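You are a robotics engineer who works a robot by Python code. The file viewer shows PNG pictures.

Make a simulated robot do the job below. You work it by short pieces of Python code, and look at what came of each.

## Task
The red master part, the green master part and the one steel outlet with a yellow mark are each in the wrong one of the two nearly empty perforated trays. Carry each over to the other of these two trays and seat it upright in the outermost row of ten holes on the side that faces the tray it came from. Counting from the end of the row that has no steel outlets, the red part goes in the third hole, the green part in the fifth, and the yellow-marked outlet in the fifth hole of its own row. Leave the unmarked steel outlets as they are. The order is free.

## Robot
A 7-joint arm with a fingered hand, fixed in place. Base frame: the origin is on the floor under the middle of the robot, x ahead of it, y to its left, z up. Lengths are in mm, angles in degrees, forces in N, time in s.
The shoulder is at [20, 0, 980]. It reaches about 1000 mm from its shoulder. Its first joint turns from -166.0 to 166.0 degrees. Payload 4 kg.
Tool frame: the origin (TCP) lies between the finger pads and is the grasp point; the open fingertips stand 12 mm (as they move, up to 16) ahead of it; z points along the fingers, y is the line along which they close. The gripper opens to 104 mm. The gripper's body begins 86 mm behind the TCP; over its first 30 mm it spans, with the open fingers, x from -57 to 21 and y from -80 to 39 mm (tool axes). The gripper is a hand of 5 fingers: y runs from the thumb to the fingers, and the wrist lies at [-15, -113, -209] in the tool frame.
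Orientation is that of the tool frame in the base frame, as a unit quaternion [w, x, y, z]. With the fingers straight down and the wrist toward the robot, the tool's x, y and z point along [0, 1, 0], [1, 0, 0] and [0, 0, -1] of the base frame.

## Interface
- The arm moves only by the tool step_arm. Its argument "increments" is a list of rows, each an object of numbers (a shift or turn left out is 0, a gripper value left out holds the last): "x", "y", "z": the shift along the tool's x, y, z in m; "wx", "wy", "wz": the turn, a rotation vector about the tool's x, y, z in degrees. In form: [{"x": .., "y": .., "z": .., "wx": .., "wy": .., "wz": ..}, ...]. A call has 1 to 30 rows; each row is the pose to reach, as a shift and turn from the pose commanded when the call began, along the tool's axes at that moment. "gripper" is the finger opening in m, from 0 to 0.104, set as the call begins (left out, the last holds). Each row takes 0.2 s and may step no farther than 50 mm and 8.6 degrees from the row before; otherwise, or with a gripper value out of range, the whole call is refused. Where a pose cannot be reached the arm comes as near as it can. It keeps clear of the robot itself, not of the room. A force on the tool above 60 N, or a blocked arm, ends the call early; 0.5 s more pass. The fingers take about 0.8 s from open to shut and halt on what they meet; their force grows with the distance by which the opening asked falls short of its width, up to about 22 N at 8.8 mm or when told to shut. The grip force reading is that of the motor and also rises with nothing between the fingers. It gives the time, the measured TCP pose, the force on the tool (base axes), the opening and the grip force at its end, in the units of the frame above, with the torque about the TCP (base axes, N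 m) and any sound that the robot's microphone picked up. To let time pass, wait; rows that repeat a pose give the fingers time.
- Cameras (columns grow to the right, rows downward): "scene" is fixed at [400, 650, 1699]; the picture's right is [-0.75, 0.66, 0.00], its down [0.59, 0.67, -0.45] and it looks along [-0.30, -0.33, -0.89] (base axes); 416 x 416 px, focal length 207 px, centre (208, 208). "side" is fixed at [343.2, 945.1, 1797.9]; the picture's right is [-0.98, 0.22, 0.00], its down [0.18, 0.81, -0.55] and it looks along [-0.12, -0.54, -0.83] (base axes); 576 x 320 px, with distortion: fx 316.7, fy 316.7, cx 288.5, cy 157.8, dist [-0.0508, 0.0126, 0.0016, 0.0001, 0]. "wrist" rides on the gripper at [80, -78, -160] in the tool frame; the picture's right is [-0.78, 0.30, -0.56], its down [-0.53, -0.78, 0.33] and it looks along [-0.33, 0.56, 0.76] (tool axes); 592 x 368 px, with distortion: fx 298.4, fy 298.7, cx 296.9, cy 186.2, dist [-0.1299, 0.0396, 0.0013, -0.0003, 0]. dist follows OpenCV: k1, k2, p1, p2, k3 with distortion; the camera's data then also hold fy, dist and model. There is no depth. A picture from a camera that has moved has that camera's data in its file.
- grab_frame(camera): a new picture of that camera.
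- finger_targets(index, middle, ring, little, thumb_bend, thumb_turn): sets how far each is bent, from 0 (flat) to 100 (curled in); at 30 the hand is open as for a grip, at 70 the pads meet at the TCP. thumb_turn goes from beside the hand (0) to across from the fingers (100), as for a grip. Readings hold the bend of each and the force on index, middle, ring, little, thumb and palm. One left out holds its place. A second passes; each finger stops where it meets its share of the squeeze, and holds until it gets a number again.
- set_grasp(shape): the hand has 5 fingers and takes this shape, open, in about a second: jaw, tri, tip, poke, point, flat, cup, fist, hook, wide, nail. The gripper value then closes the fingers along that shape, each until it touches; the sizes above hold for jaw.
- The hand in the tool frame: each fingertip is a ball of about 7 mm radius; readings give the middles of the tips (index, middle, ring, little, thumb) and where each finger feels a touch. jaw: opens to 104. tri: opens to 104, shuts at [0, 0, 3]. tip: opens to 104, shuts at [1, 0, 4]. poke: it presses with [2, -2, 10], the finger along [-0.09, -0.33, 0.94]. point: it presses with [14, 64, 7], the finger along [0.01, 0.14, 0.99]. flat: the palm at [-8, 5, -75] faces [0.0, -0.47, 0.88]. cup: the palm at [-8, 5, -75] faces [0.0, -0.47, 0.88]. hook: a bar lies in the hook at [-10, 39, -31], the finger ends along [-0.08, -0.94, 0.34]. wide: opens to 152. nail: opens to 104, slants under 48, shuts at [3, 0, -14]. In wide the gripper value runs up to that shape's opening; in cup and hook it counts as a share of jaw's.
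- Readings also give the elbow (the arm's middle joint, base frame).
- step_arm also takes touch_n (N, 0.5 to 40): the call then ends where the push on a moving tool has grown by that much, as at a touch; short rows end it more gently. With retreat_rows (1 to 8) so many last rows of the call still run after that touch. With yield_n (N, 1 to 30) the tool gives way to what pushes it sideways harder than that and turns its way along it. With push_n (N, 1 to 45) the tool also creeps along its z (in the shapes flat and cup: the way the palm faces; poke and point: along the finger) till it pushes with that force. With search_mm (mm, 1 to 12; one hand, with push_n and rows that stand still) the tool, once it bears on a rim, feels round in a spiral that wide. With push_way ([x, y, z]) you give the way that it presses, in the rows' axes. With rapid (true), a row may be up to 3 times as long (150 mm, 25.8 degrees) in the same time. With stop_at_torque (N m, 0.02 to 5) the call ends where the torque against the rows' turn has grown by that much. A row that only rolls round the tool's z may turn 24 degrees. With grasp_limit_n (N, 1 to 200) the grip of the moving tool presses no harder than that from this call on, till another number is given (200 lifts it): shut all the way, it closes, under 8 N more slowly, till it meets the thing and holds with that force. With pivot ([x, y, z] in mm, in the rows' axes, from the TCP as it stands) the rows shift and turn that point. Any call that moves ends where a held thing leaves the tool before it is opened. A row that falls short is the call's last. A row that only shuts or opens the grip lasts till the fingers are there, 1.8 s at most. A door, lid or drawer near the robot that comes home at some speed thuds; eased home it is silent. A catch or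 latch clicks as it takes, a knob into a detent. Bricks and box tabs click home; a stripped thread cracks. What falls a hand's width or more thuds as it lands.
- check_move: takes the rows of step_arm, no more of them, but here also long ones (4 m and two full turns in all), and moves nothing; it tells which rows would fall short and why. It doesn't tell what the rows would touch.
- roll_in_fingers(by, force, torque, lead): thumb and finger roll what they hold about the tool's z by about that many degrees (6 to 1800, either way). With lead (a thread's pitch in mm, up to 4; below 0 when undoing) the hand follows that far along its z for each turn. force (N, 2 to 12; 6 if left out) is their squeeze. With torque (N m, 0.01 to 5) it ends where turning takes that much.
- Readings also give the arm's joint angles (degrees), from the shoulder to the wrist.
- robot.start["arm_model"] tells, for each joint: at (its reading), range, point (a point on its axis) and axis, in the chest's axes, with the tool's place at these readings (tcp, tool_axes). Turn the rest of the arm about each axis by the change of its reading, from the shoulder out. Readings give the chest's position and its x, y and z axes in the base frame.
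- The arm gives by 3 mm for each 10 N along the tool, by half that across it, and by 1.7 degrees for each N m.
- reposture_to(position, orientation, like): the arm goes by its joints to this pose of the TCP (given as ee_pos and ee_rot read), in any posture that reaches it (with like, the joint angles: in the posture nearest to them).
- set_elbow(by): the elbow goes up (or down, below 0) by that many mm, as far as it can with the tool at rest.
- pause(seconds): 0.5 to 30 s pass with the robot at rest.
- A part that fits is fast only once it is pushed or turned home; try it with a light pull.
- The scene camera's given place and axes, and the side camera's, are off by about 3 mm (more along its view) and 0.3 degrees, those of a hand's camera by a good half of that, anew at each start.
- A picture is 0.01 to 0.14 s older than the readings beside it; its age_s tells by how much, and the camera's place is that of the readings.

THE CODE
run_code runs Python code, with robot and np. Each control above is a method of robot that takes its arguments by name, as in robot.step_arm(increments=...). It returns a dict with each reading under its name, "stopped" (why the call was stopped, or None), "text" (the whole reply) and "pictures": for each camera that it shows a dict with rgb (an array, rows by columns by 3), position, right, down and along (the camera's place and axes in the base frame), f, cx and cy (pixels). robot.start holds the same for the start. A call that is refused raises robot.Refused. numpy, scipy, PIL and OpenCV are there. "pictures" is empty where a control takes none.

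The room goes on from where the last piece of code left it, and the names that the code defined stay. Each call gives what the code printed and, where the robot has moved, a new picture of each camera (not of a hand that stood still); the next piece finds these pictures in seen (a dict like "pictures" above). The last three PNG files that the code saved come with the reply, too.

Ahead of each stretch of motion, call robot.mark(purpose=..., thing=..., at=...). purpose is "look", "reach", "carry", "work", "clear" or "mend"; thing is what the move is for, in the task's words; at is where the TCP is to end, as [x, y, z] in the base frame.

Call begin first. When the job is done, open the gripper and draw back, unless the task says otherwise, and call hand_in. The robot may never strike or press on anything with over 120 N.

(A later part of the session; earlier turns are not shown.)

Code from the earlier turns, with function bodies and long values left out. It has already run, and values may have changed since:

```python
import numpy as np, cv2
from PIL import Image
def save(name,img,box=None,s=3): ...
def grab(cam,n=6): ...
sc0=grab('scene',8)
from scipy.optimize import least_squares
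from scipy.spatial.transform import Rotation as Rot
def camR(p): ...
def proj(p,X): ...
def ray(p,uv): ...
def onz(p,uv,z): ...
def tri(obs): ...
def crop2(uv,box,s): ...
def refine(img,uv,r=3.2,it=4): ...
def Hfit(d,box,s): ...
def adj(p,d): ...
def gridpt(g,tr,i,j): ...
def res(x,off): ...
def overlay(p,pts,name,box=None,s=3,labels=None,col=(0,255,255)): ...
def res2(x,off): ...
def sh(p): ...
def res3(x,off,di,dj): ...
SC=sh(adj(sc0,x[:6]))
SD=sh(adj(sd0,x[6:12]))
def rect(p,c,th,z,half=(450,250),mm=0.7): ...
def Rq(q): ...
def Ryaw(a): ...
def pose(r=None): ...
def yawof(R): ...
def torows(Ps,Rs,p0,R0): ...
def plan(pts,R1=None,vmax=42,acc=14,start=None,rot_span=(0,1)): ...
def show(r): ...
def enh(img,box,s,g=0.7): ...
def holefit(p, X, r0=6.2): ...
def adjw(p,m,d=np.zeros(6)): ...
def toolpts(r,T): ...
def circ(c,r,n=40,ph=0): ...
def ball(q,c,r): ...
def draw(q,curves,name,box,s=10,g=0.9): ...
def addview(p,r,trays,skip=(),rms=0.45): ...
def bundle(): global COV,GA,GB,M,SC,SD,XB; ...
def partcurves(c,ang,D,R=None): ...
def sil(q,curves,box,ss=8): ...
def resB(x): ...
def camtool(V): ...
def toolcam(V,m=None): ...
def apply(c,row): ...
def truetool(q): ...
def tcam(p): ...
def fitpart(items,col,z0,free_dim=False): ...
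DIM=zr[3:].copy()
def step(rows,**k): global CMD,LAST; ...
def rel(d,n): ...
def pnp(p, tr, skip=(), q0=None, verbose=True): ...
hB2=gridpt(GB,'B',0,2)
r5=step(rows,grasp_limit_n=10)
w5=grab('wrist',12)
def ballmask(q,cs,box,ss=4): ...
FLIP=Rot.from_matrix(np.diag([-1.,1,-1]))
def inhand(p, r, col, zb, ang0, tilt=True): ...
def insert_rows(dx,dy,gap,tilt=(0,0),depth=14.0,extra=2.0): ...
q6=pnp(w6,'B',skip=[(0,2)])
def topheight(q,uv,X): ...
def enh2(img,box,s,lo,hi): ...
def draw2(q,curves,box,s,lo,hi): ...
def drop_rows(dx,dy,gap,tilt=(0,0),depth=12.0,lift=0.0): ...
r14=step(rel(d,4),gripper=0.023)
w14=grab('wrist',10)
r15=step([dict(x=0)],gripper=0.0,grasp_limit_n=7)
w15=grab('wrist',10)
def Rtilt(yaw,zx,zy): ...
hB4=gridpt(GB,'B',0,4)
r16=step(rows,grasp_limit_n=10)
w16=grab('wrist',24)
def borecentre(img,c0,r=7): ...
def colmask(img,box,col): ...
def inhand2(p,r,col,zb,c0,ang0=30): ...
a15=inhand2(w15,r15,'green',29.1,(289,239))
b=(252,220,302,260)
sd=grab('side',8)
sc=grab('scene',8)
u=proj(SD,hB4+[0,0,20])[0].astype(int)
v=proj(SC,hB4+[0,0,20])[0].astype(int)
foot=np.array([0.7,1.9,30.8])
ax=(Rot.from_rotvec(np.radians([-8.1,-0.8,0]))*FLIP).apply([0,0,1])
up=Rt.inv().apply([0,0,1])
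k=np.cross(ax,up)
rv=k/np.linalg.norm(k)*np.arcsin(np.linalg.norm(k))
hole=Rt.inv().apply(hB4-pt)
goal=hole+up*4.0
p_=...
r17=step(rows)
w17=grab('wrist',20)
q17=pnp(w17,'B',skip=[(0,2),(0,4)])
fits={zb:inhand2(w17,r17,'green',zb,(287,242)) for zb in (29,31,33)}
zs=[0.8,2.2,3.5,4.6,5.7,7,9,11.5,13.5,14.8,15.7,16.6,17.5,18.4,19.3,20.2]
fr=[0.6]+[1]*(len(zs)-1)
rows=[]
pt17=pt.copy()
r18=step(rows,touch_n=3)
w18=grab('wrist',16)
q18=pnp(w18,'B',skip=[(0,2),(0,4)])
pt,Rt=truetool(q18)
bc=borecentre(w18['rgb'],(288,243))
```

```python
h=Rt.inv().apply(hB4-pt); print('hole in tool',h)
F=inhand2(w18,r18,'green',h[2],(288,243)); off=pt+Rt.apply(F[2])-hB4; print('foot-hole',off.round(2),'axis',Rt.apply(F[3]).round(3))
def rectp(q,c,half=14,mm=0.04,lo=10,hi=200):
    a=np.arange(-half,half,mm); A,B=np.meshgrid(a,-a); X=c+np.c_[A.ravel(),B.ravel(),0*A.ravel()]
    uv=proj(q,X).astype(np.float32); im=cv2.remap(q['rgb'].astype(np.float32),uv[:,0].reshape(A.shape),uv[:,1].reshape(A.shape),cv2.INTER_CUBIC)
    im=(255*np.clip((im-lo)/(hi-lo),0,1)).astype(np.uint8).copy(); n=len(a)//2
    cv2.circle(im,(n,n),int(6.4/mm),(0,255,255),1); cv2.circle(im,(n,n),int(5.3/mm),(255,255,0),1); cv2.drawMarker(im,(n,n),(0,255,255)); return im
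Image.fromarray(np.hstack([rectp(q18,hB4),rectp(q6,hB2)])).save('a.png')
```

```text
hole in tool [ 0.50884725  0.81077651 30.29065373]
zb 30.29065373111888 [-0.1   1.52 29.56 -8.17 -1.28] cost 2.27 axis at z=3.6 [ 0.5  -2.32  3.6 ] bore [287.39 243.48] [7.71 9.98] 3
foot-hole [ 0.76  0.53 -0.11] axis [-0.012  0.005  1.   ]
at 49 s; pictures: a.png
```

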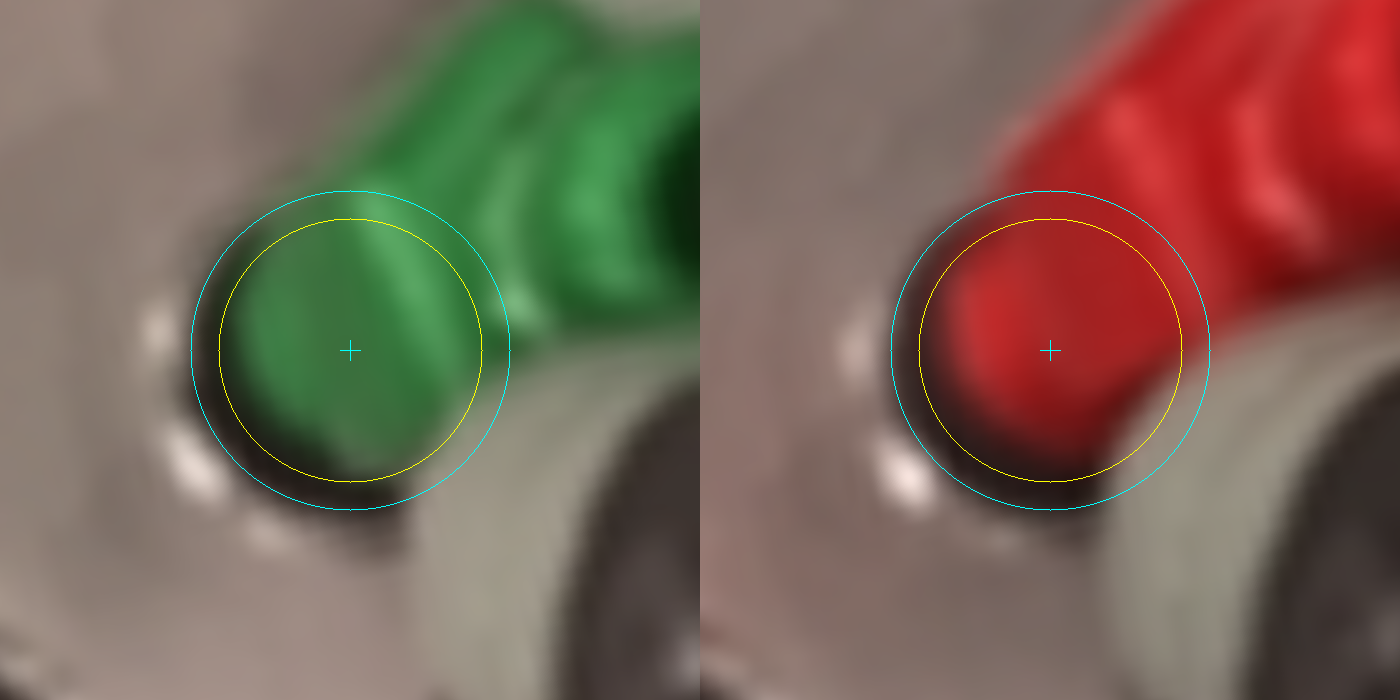

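```python
zs=[-0.5,-0.5,0.3,1.3,3,5.5,8,10,11,11.9,12.8,13.7,14.6,15.5]; fr=[0.6]+[1]*(len(zs)-1)
rows=[]
for z_,f_ in zip(zs,fr):
    d=Rt.inv().apply([-0.7*f_,-0.9*f_,-z_])/1000; rows.append(dict(x=float(d[0]),y=float(d[1]),z=float(d[2])))
robot.mark(purpose="mend",thing="green master part",at=[117,761,981])
pt18=pt.copy()
r19=step(rows,touch_n=3)
w19=grab('wrist',16); q19=pnp(w19,'B',skip=[(0,2),(0,4)]); pt,Rt=truetool(q19); print('moved',pt-pt18)
bc=borecentre(w19['rgb'],(288,243)); print(bc,topheight(q19,bc[0],hB4))
_=draw(q19,partcurves(hB4-[0,0,DIM[1]],16,DIM)[2:],'a.png',(240,200,320,290),12,0.8)
```

```text
pos [118.  759.  980.7] yaw 75.8 zaxis [-0.0453 -0.137  -0.9895] F [-0.4, -0.4, 0.5] T [0.0, 0.01, 0.03] gap 11.7 gf 9.8 stopped stopped in row 14: the force on the tool changed by as much as was asked; the commanded pose now lies on the row's line, as far along as the tool got
  tips [[0.9, 12.1, 3.7], [-7.5, -1.8, -57.8], [-24.6, -3.7, -65.6], [-36.9, -5.1, -70.2], [0.1, -12.7, 2.3]] ff [8.8, 0.1, 0.0, 0.0, 10.3, 0.0] q [-88.2, 53.6, -18.1, 38.0, 14.4, 61.1, 1.7] elbow [28.6, 306.2, 1204.5]
time_s: 52.2
ee_pos: [118.0, 759.0, 980.7]
ee_rot: [-0.014, 0.124, 0.99, -0.071]
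contact_force: [-0.4, -0.4, 0.5]
ft_torque: [0.0, 0.01, 0.03]
finger_gap: 11.7
gripper_force: 9.8
shape: tip
bend: [66.0, 100.0, 100.0, 100.0, 65.0, 100.0]
finger forces: [8.8, 0.1, 0.0, 0.0, 10.3, 0.0]
fingertips: [[0.9, 12.1, 3.7], [-7.5, -1.8, -57.8], [-24.6, -3.7, -65.6], [-36.9, -5.1, -70.2], [0.1, -12.7, 2.3]]
touch: [[0.8, 7.5, 4.2], -, -, -, [-0.2, -8.0, 4.8]]
joint angles: [-88.2, 53.6, -18.1, 38.0, 14.4, 61.1, 1.7]
elbow: [28.6, 306.2, 1204.5]
joints allow a turn about the tool's z of: [50.0, -50.0]
chest position: [0.4, -1.0, 979.4]
chest axes: [[1.0, 0.0, 0.0], [0.0, 1.0, 0.0], [0.0, 0.0, 1.0]]
stopped in row 14: the force on the tool changed by as much as was asked; the commanded pose now lies on the row's line, as far along as the tool got
24 holes rms 0.09 d [-0.27  0.05  0.19  0.   -0.18 -0.03] true tool [117.14 760.97 981.62] yaw 75.75 [-0.0437 -0.1373 -0.9896] cmd [118.  759.  980.7]
moved [ -0.90198638  -1.19658431 -11.55982094]
(array([287.55650043, 243.1743145 ]), array([ 6.87920427, 10.01879501]), 177.3936004638672) (np.float64(16.79), array([-0.06, -0.46]))
at 52 s; pictures: scene, wrist, side, a.png
```

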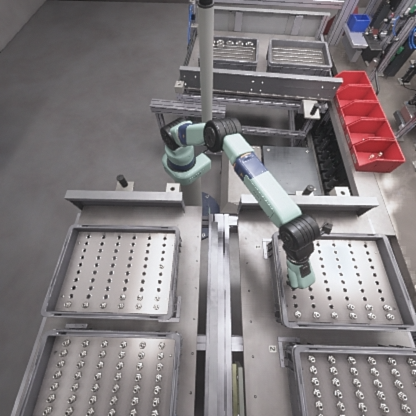

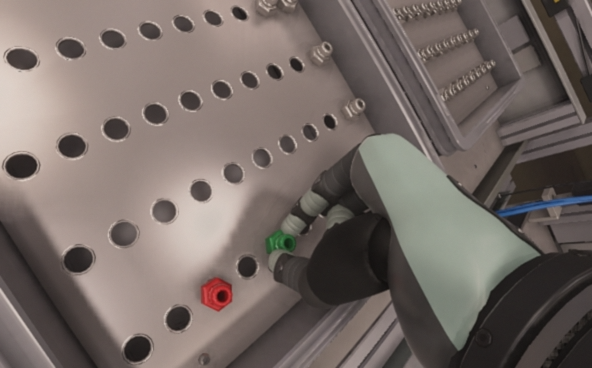

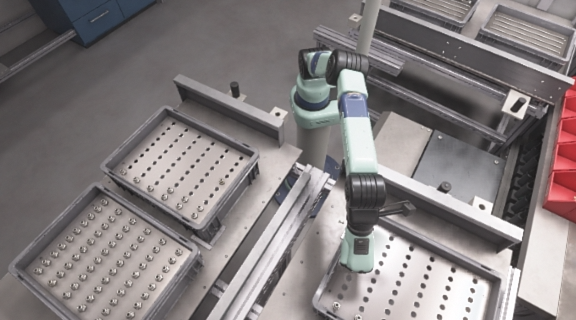

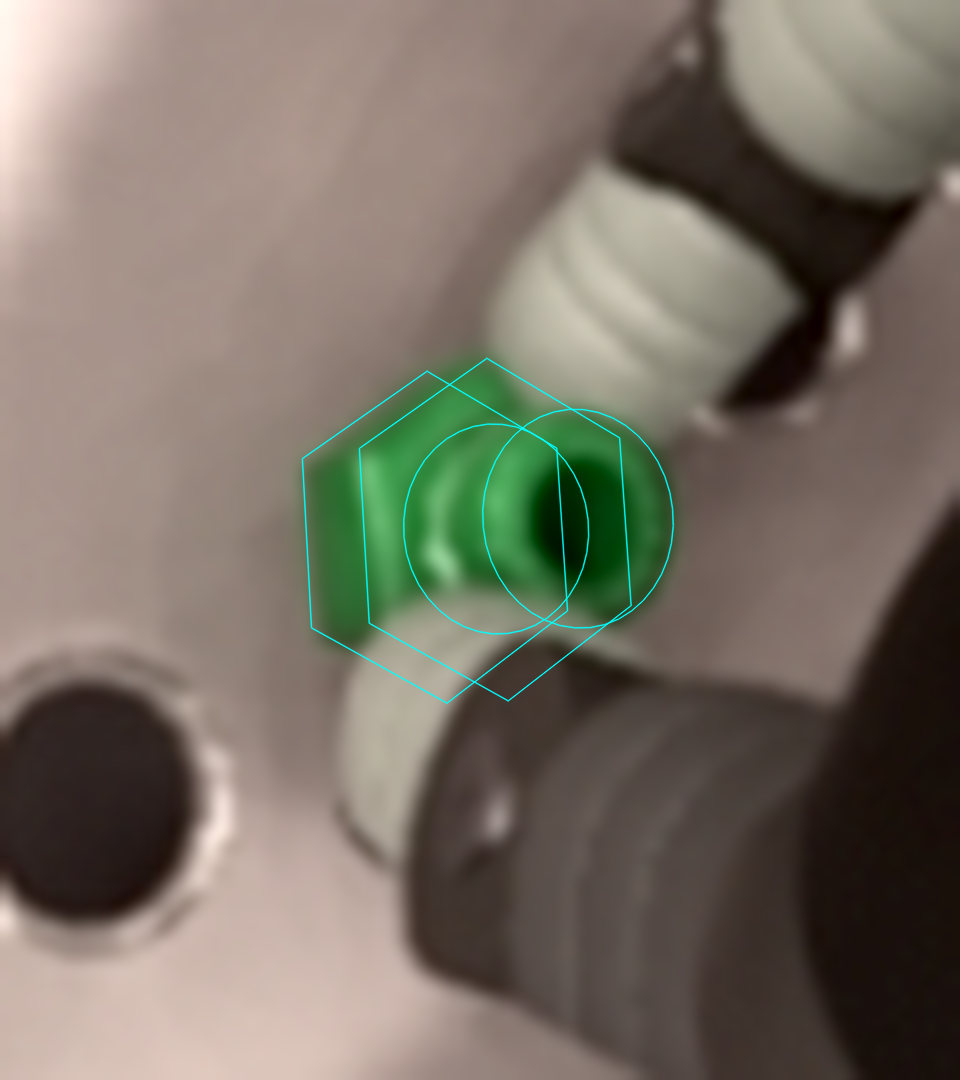

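```python
robot.mark(purpose="clear",thing="green master part",at=[75,665,1120])
rows=[dict(x=0)]
for a in (3,11,24):
    d=Rt.inv().apply([0,0,a])/1000; rows.append(dict(x=float(d[0]),y=float(d[1]),z=float(d[2])))
r=step(rows,gripper=0.027)
st=(pt+[0,0,24],Rt)
rows,Ps=plan([st[0]+[-2,-5,45],(75,665,1120)],Ryaw(76),start=st,acc=10,vmax=36,rot_span=(0.1,1)); print(Ps.round(0).tolist())
r20=step(rows,gripper=0.07)
w20=grab('wrist',12); q20=pnp(w20,'B',skip=[(0,2),(0,4)])
sd=grab('side',8); sc=grab('scene',8); SD2=dict(SD,rgb=sd['rgb']); SC2=dict(SC,rgb=sc['rgb'])
c=proj(q20,(hB2+hB4)/2)[0].astype(int); b=(max(c[0]-90,0),max(c[1]-70,0),c[0]+90,c[1]+60)
Image.fromarray(enh(w20['rgb'],b,7,0.9)).save('a.png')
Image.fromarray(np.vstack([rect(dict(SC,rgb=sc0['rgb']),(280,600),47,963,(600,230),0.8),rect(SC2,(280,600),47,963,(600,230),0.8)])).save('b.png')
Image.fromarray(np.hstack([enh(sd['rgb'],(150,130,270,240),6,1),enh(sd['rgb'],(305,205,425,315),6,1)])).save('c.png')
```

```text
pos [ 116.   761.2 1004.8] yaw 75.8 zaxis [-0.0473 -0.1368 -0.9895] F [0.5, 0.1, -0.1] T [-0.01, 0.01, 0.0] gap 30.5 gf 0.0 stopped None
  tips [[0.1, 21.5, 3.9], [-9.2, -4.0, -46.2], [-24.9, -6.6, -54.9], [-37.6, -7.6, -61.6], [0.0, -22.3, 3.0]] ff [0.0, 0.1, 0.0, 0.0, 0.0, 0.0] q [-87.7, 53.6, -18.0, 34.1, 14.1, 64.7, 2.3] elbow [30.6, 303.5, 1201.9]
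[[117.0, 761.0, 1011.0], [117.0, 760.0, 1024.0], [116.0, 757.0, 1046.0], [111.0, 745.0, 1073.0], [102.0, 725.0, 1094.0], [91.0, 700.0, 1108.0], [82.0, 682.0, 1116.0], [77.0, 670.0, 1119.0], [75.0, 665.0, 1120.0]]
pos [  77.8  663.  1118.8] yaw 76.2 zaxis [-0.0017  0.0022 -1.    ] F [0.1, -1.0, 0.1] T [-0.02, 0.04, 0.01] gap 68.5 gf 0.0 stopped None
  tips [[0.0, 42.5, 4.2], [-9.2, -4.0, -46.2], [-24.9, -6.6, -54.9], [-37.6, -7.6, -61.6], [-0.5, -43.2, 3.2]] ff [0.0, 0.0, 0.0, 0.0, 0.1, 0.0] q [-97.4, 27.7, -20.1, 62.0, 6.8, 54.8, 4.3] elbow [-2.8, 173.8, 1319.9]
30 holes rms 0.08 d [ 0.1  -0.97  0.86 -0.09 -0.12  0.  ] true tool [  75.98  663.   1119.85] yaw 76.19 [-1.5e-03  1.0e-04 -1.0e+00] cmd [  76.09  662.99 1119.12]
at 56 s; pictures: scene, wrist, side, a.png, b.png, c.png
```

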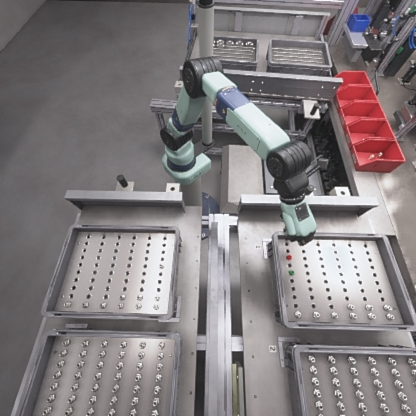

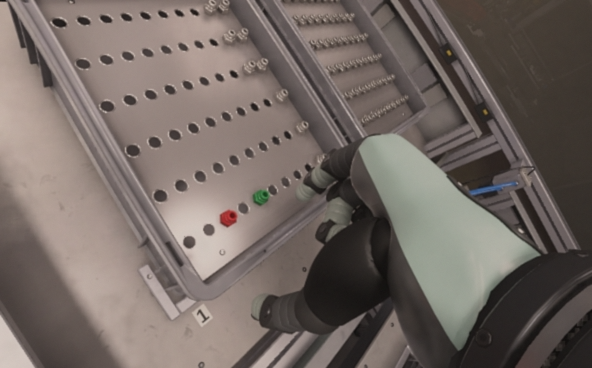

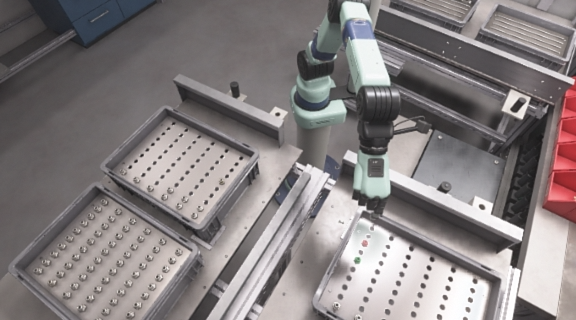

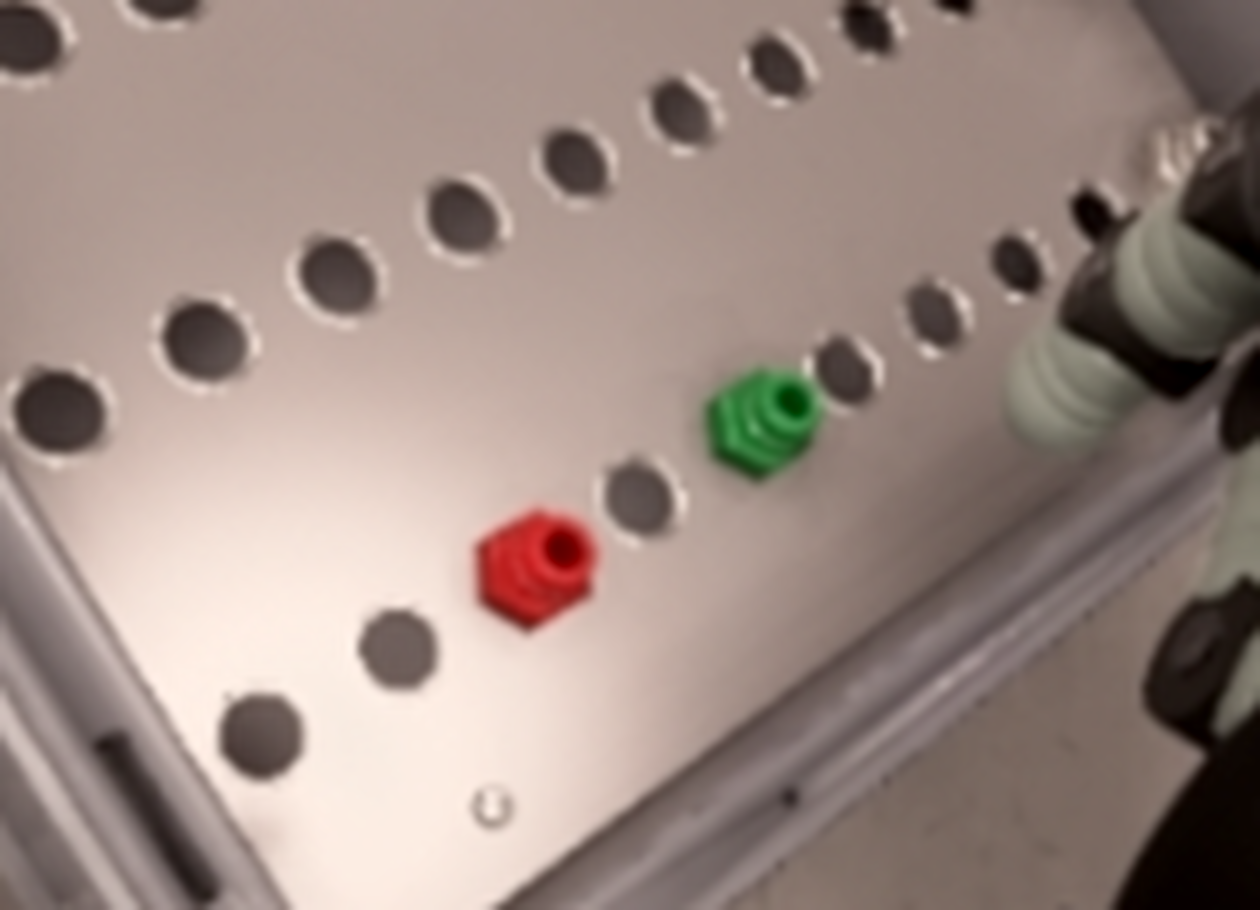

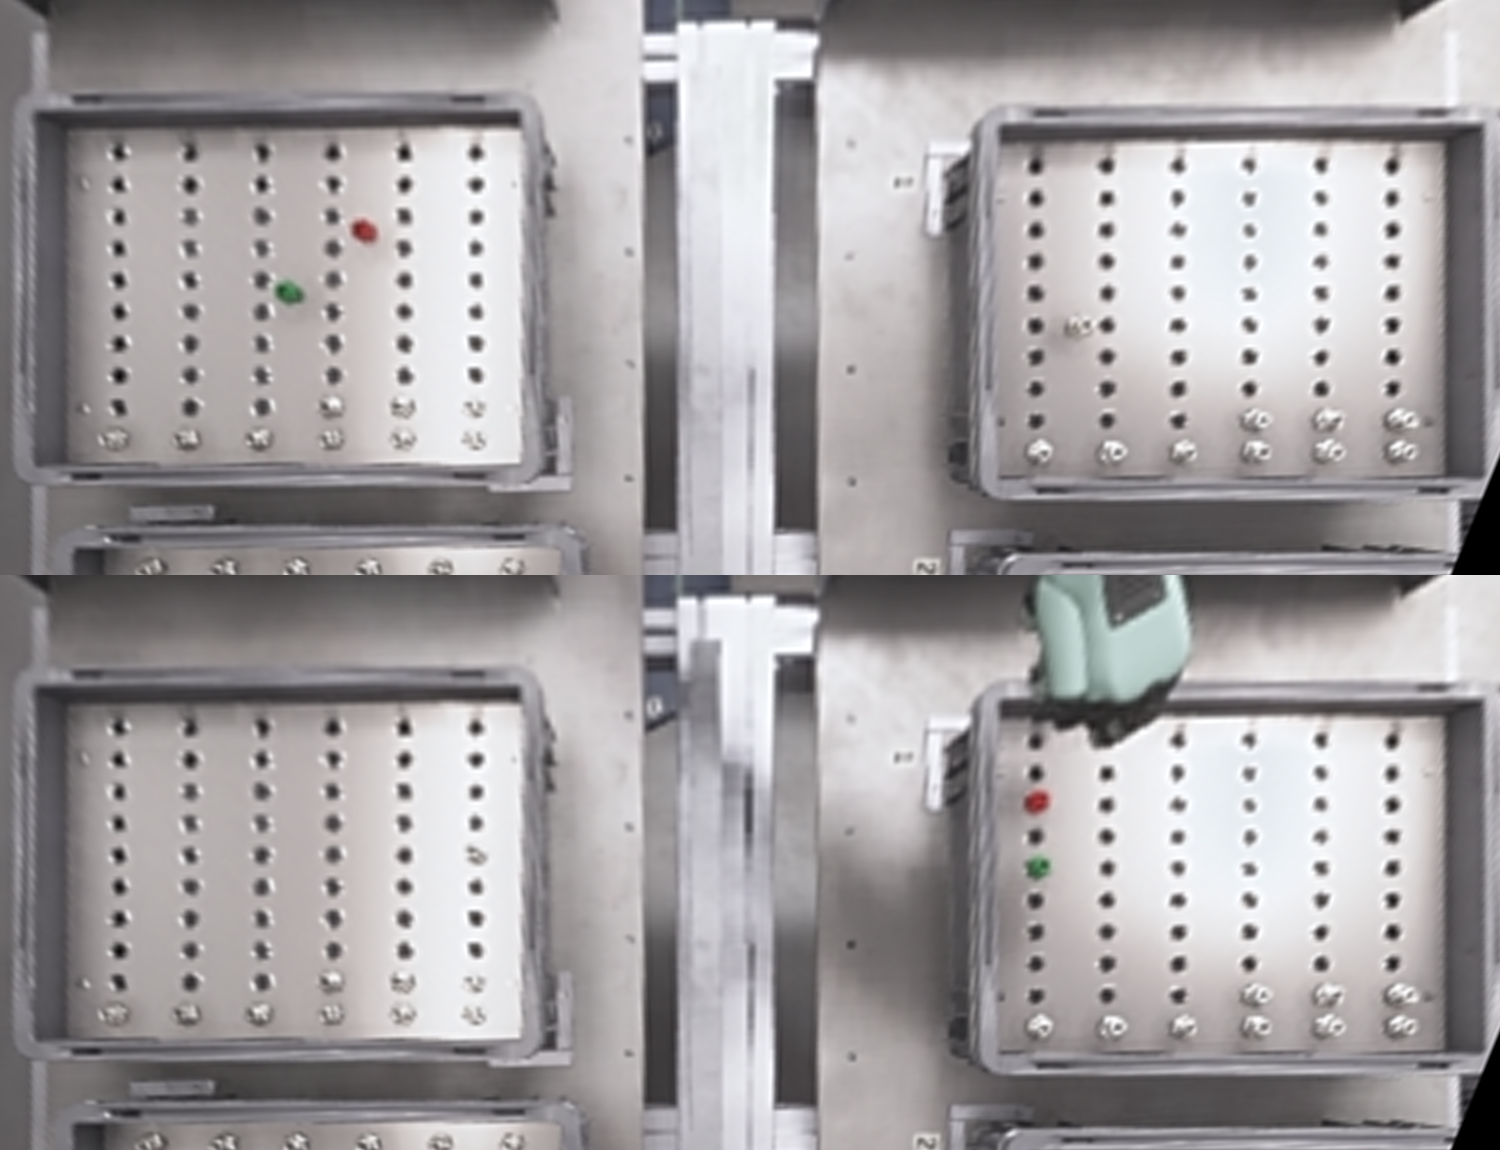

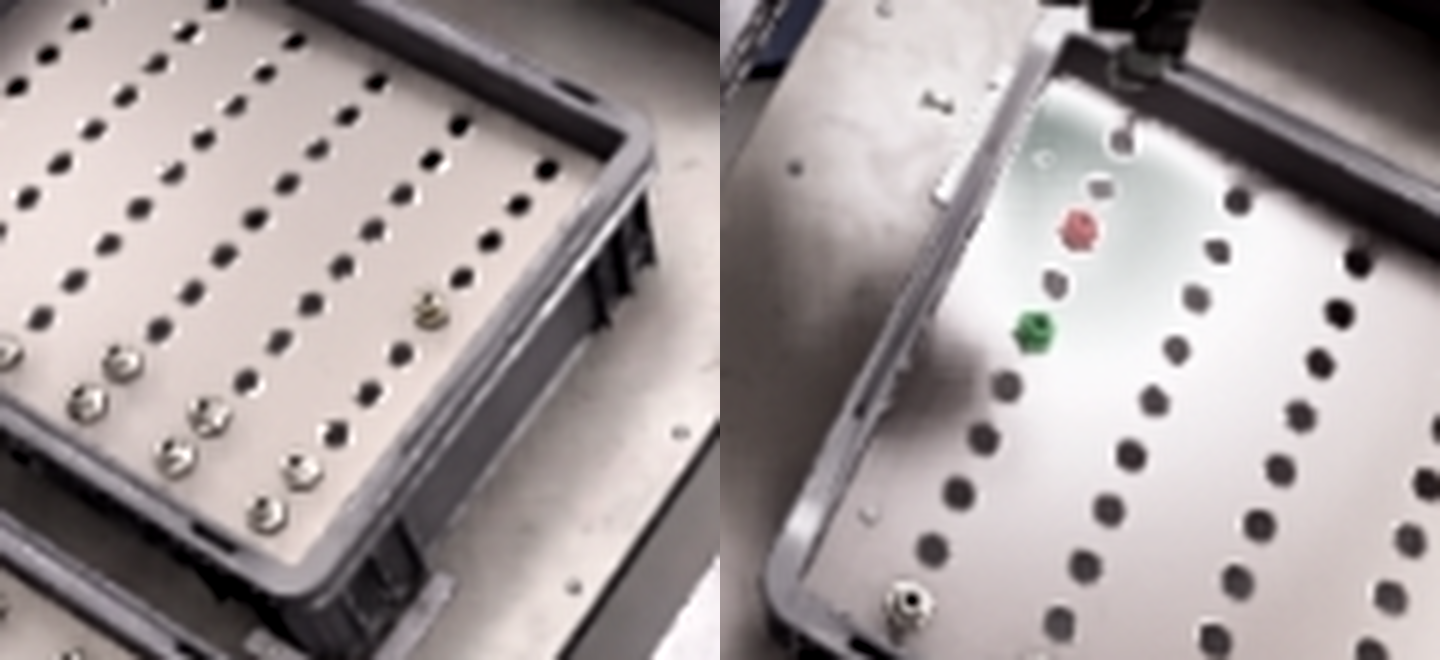

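```python
print('red',topheight(q20,crop2((565,548),b,7),hB2),'green',topheight(q20,crop2((792,402),b,7),hB4))
```

```text
red (np.float64(16.71), array([-0.37, -0.55])) green (np.float64(17.44), array([-0.03, -0.05]))
at 56 s; pictures: none, as the robot has not moved
```

Request:
hand_in()

```text
Handed in.
```

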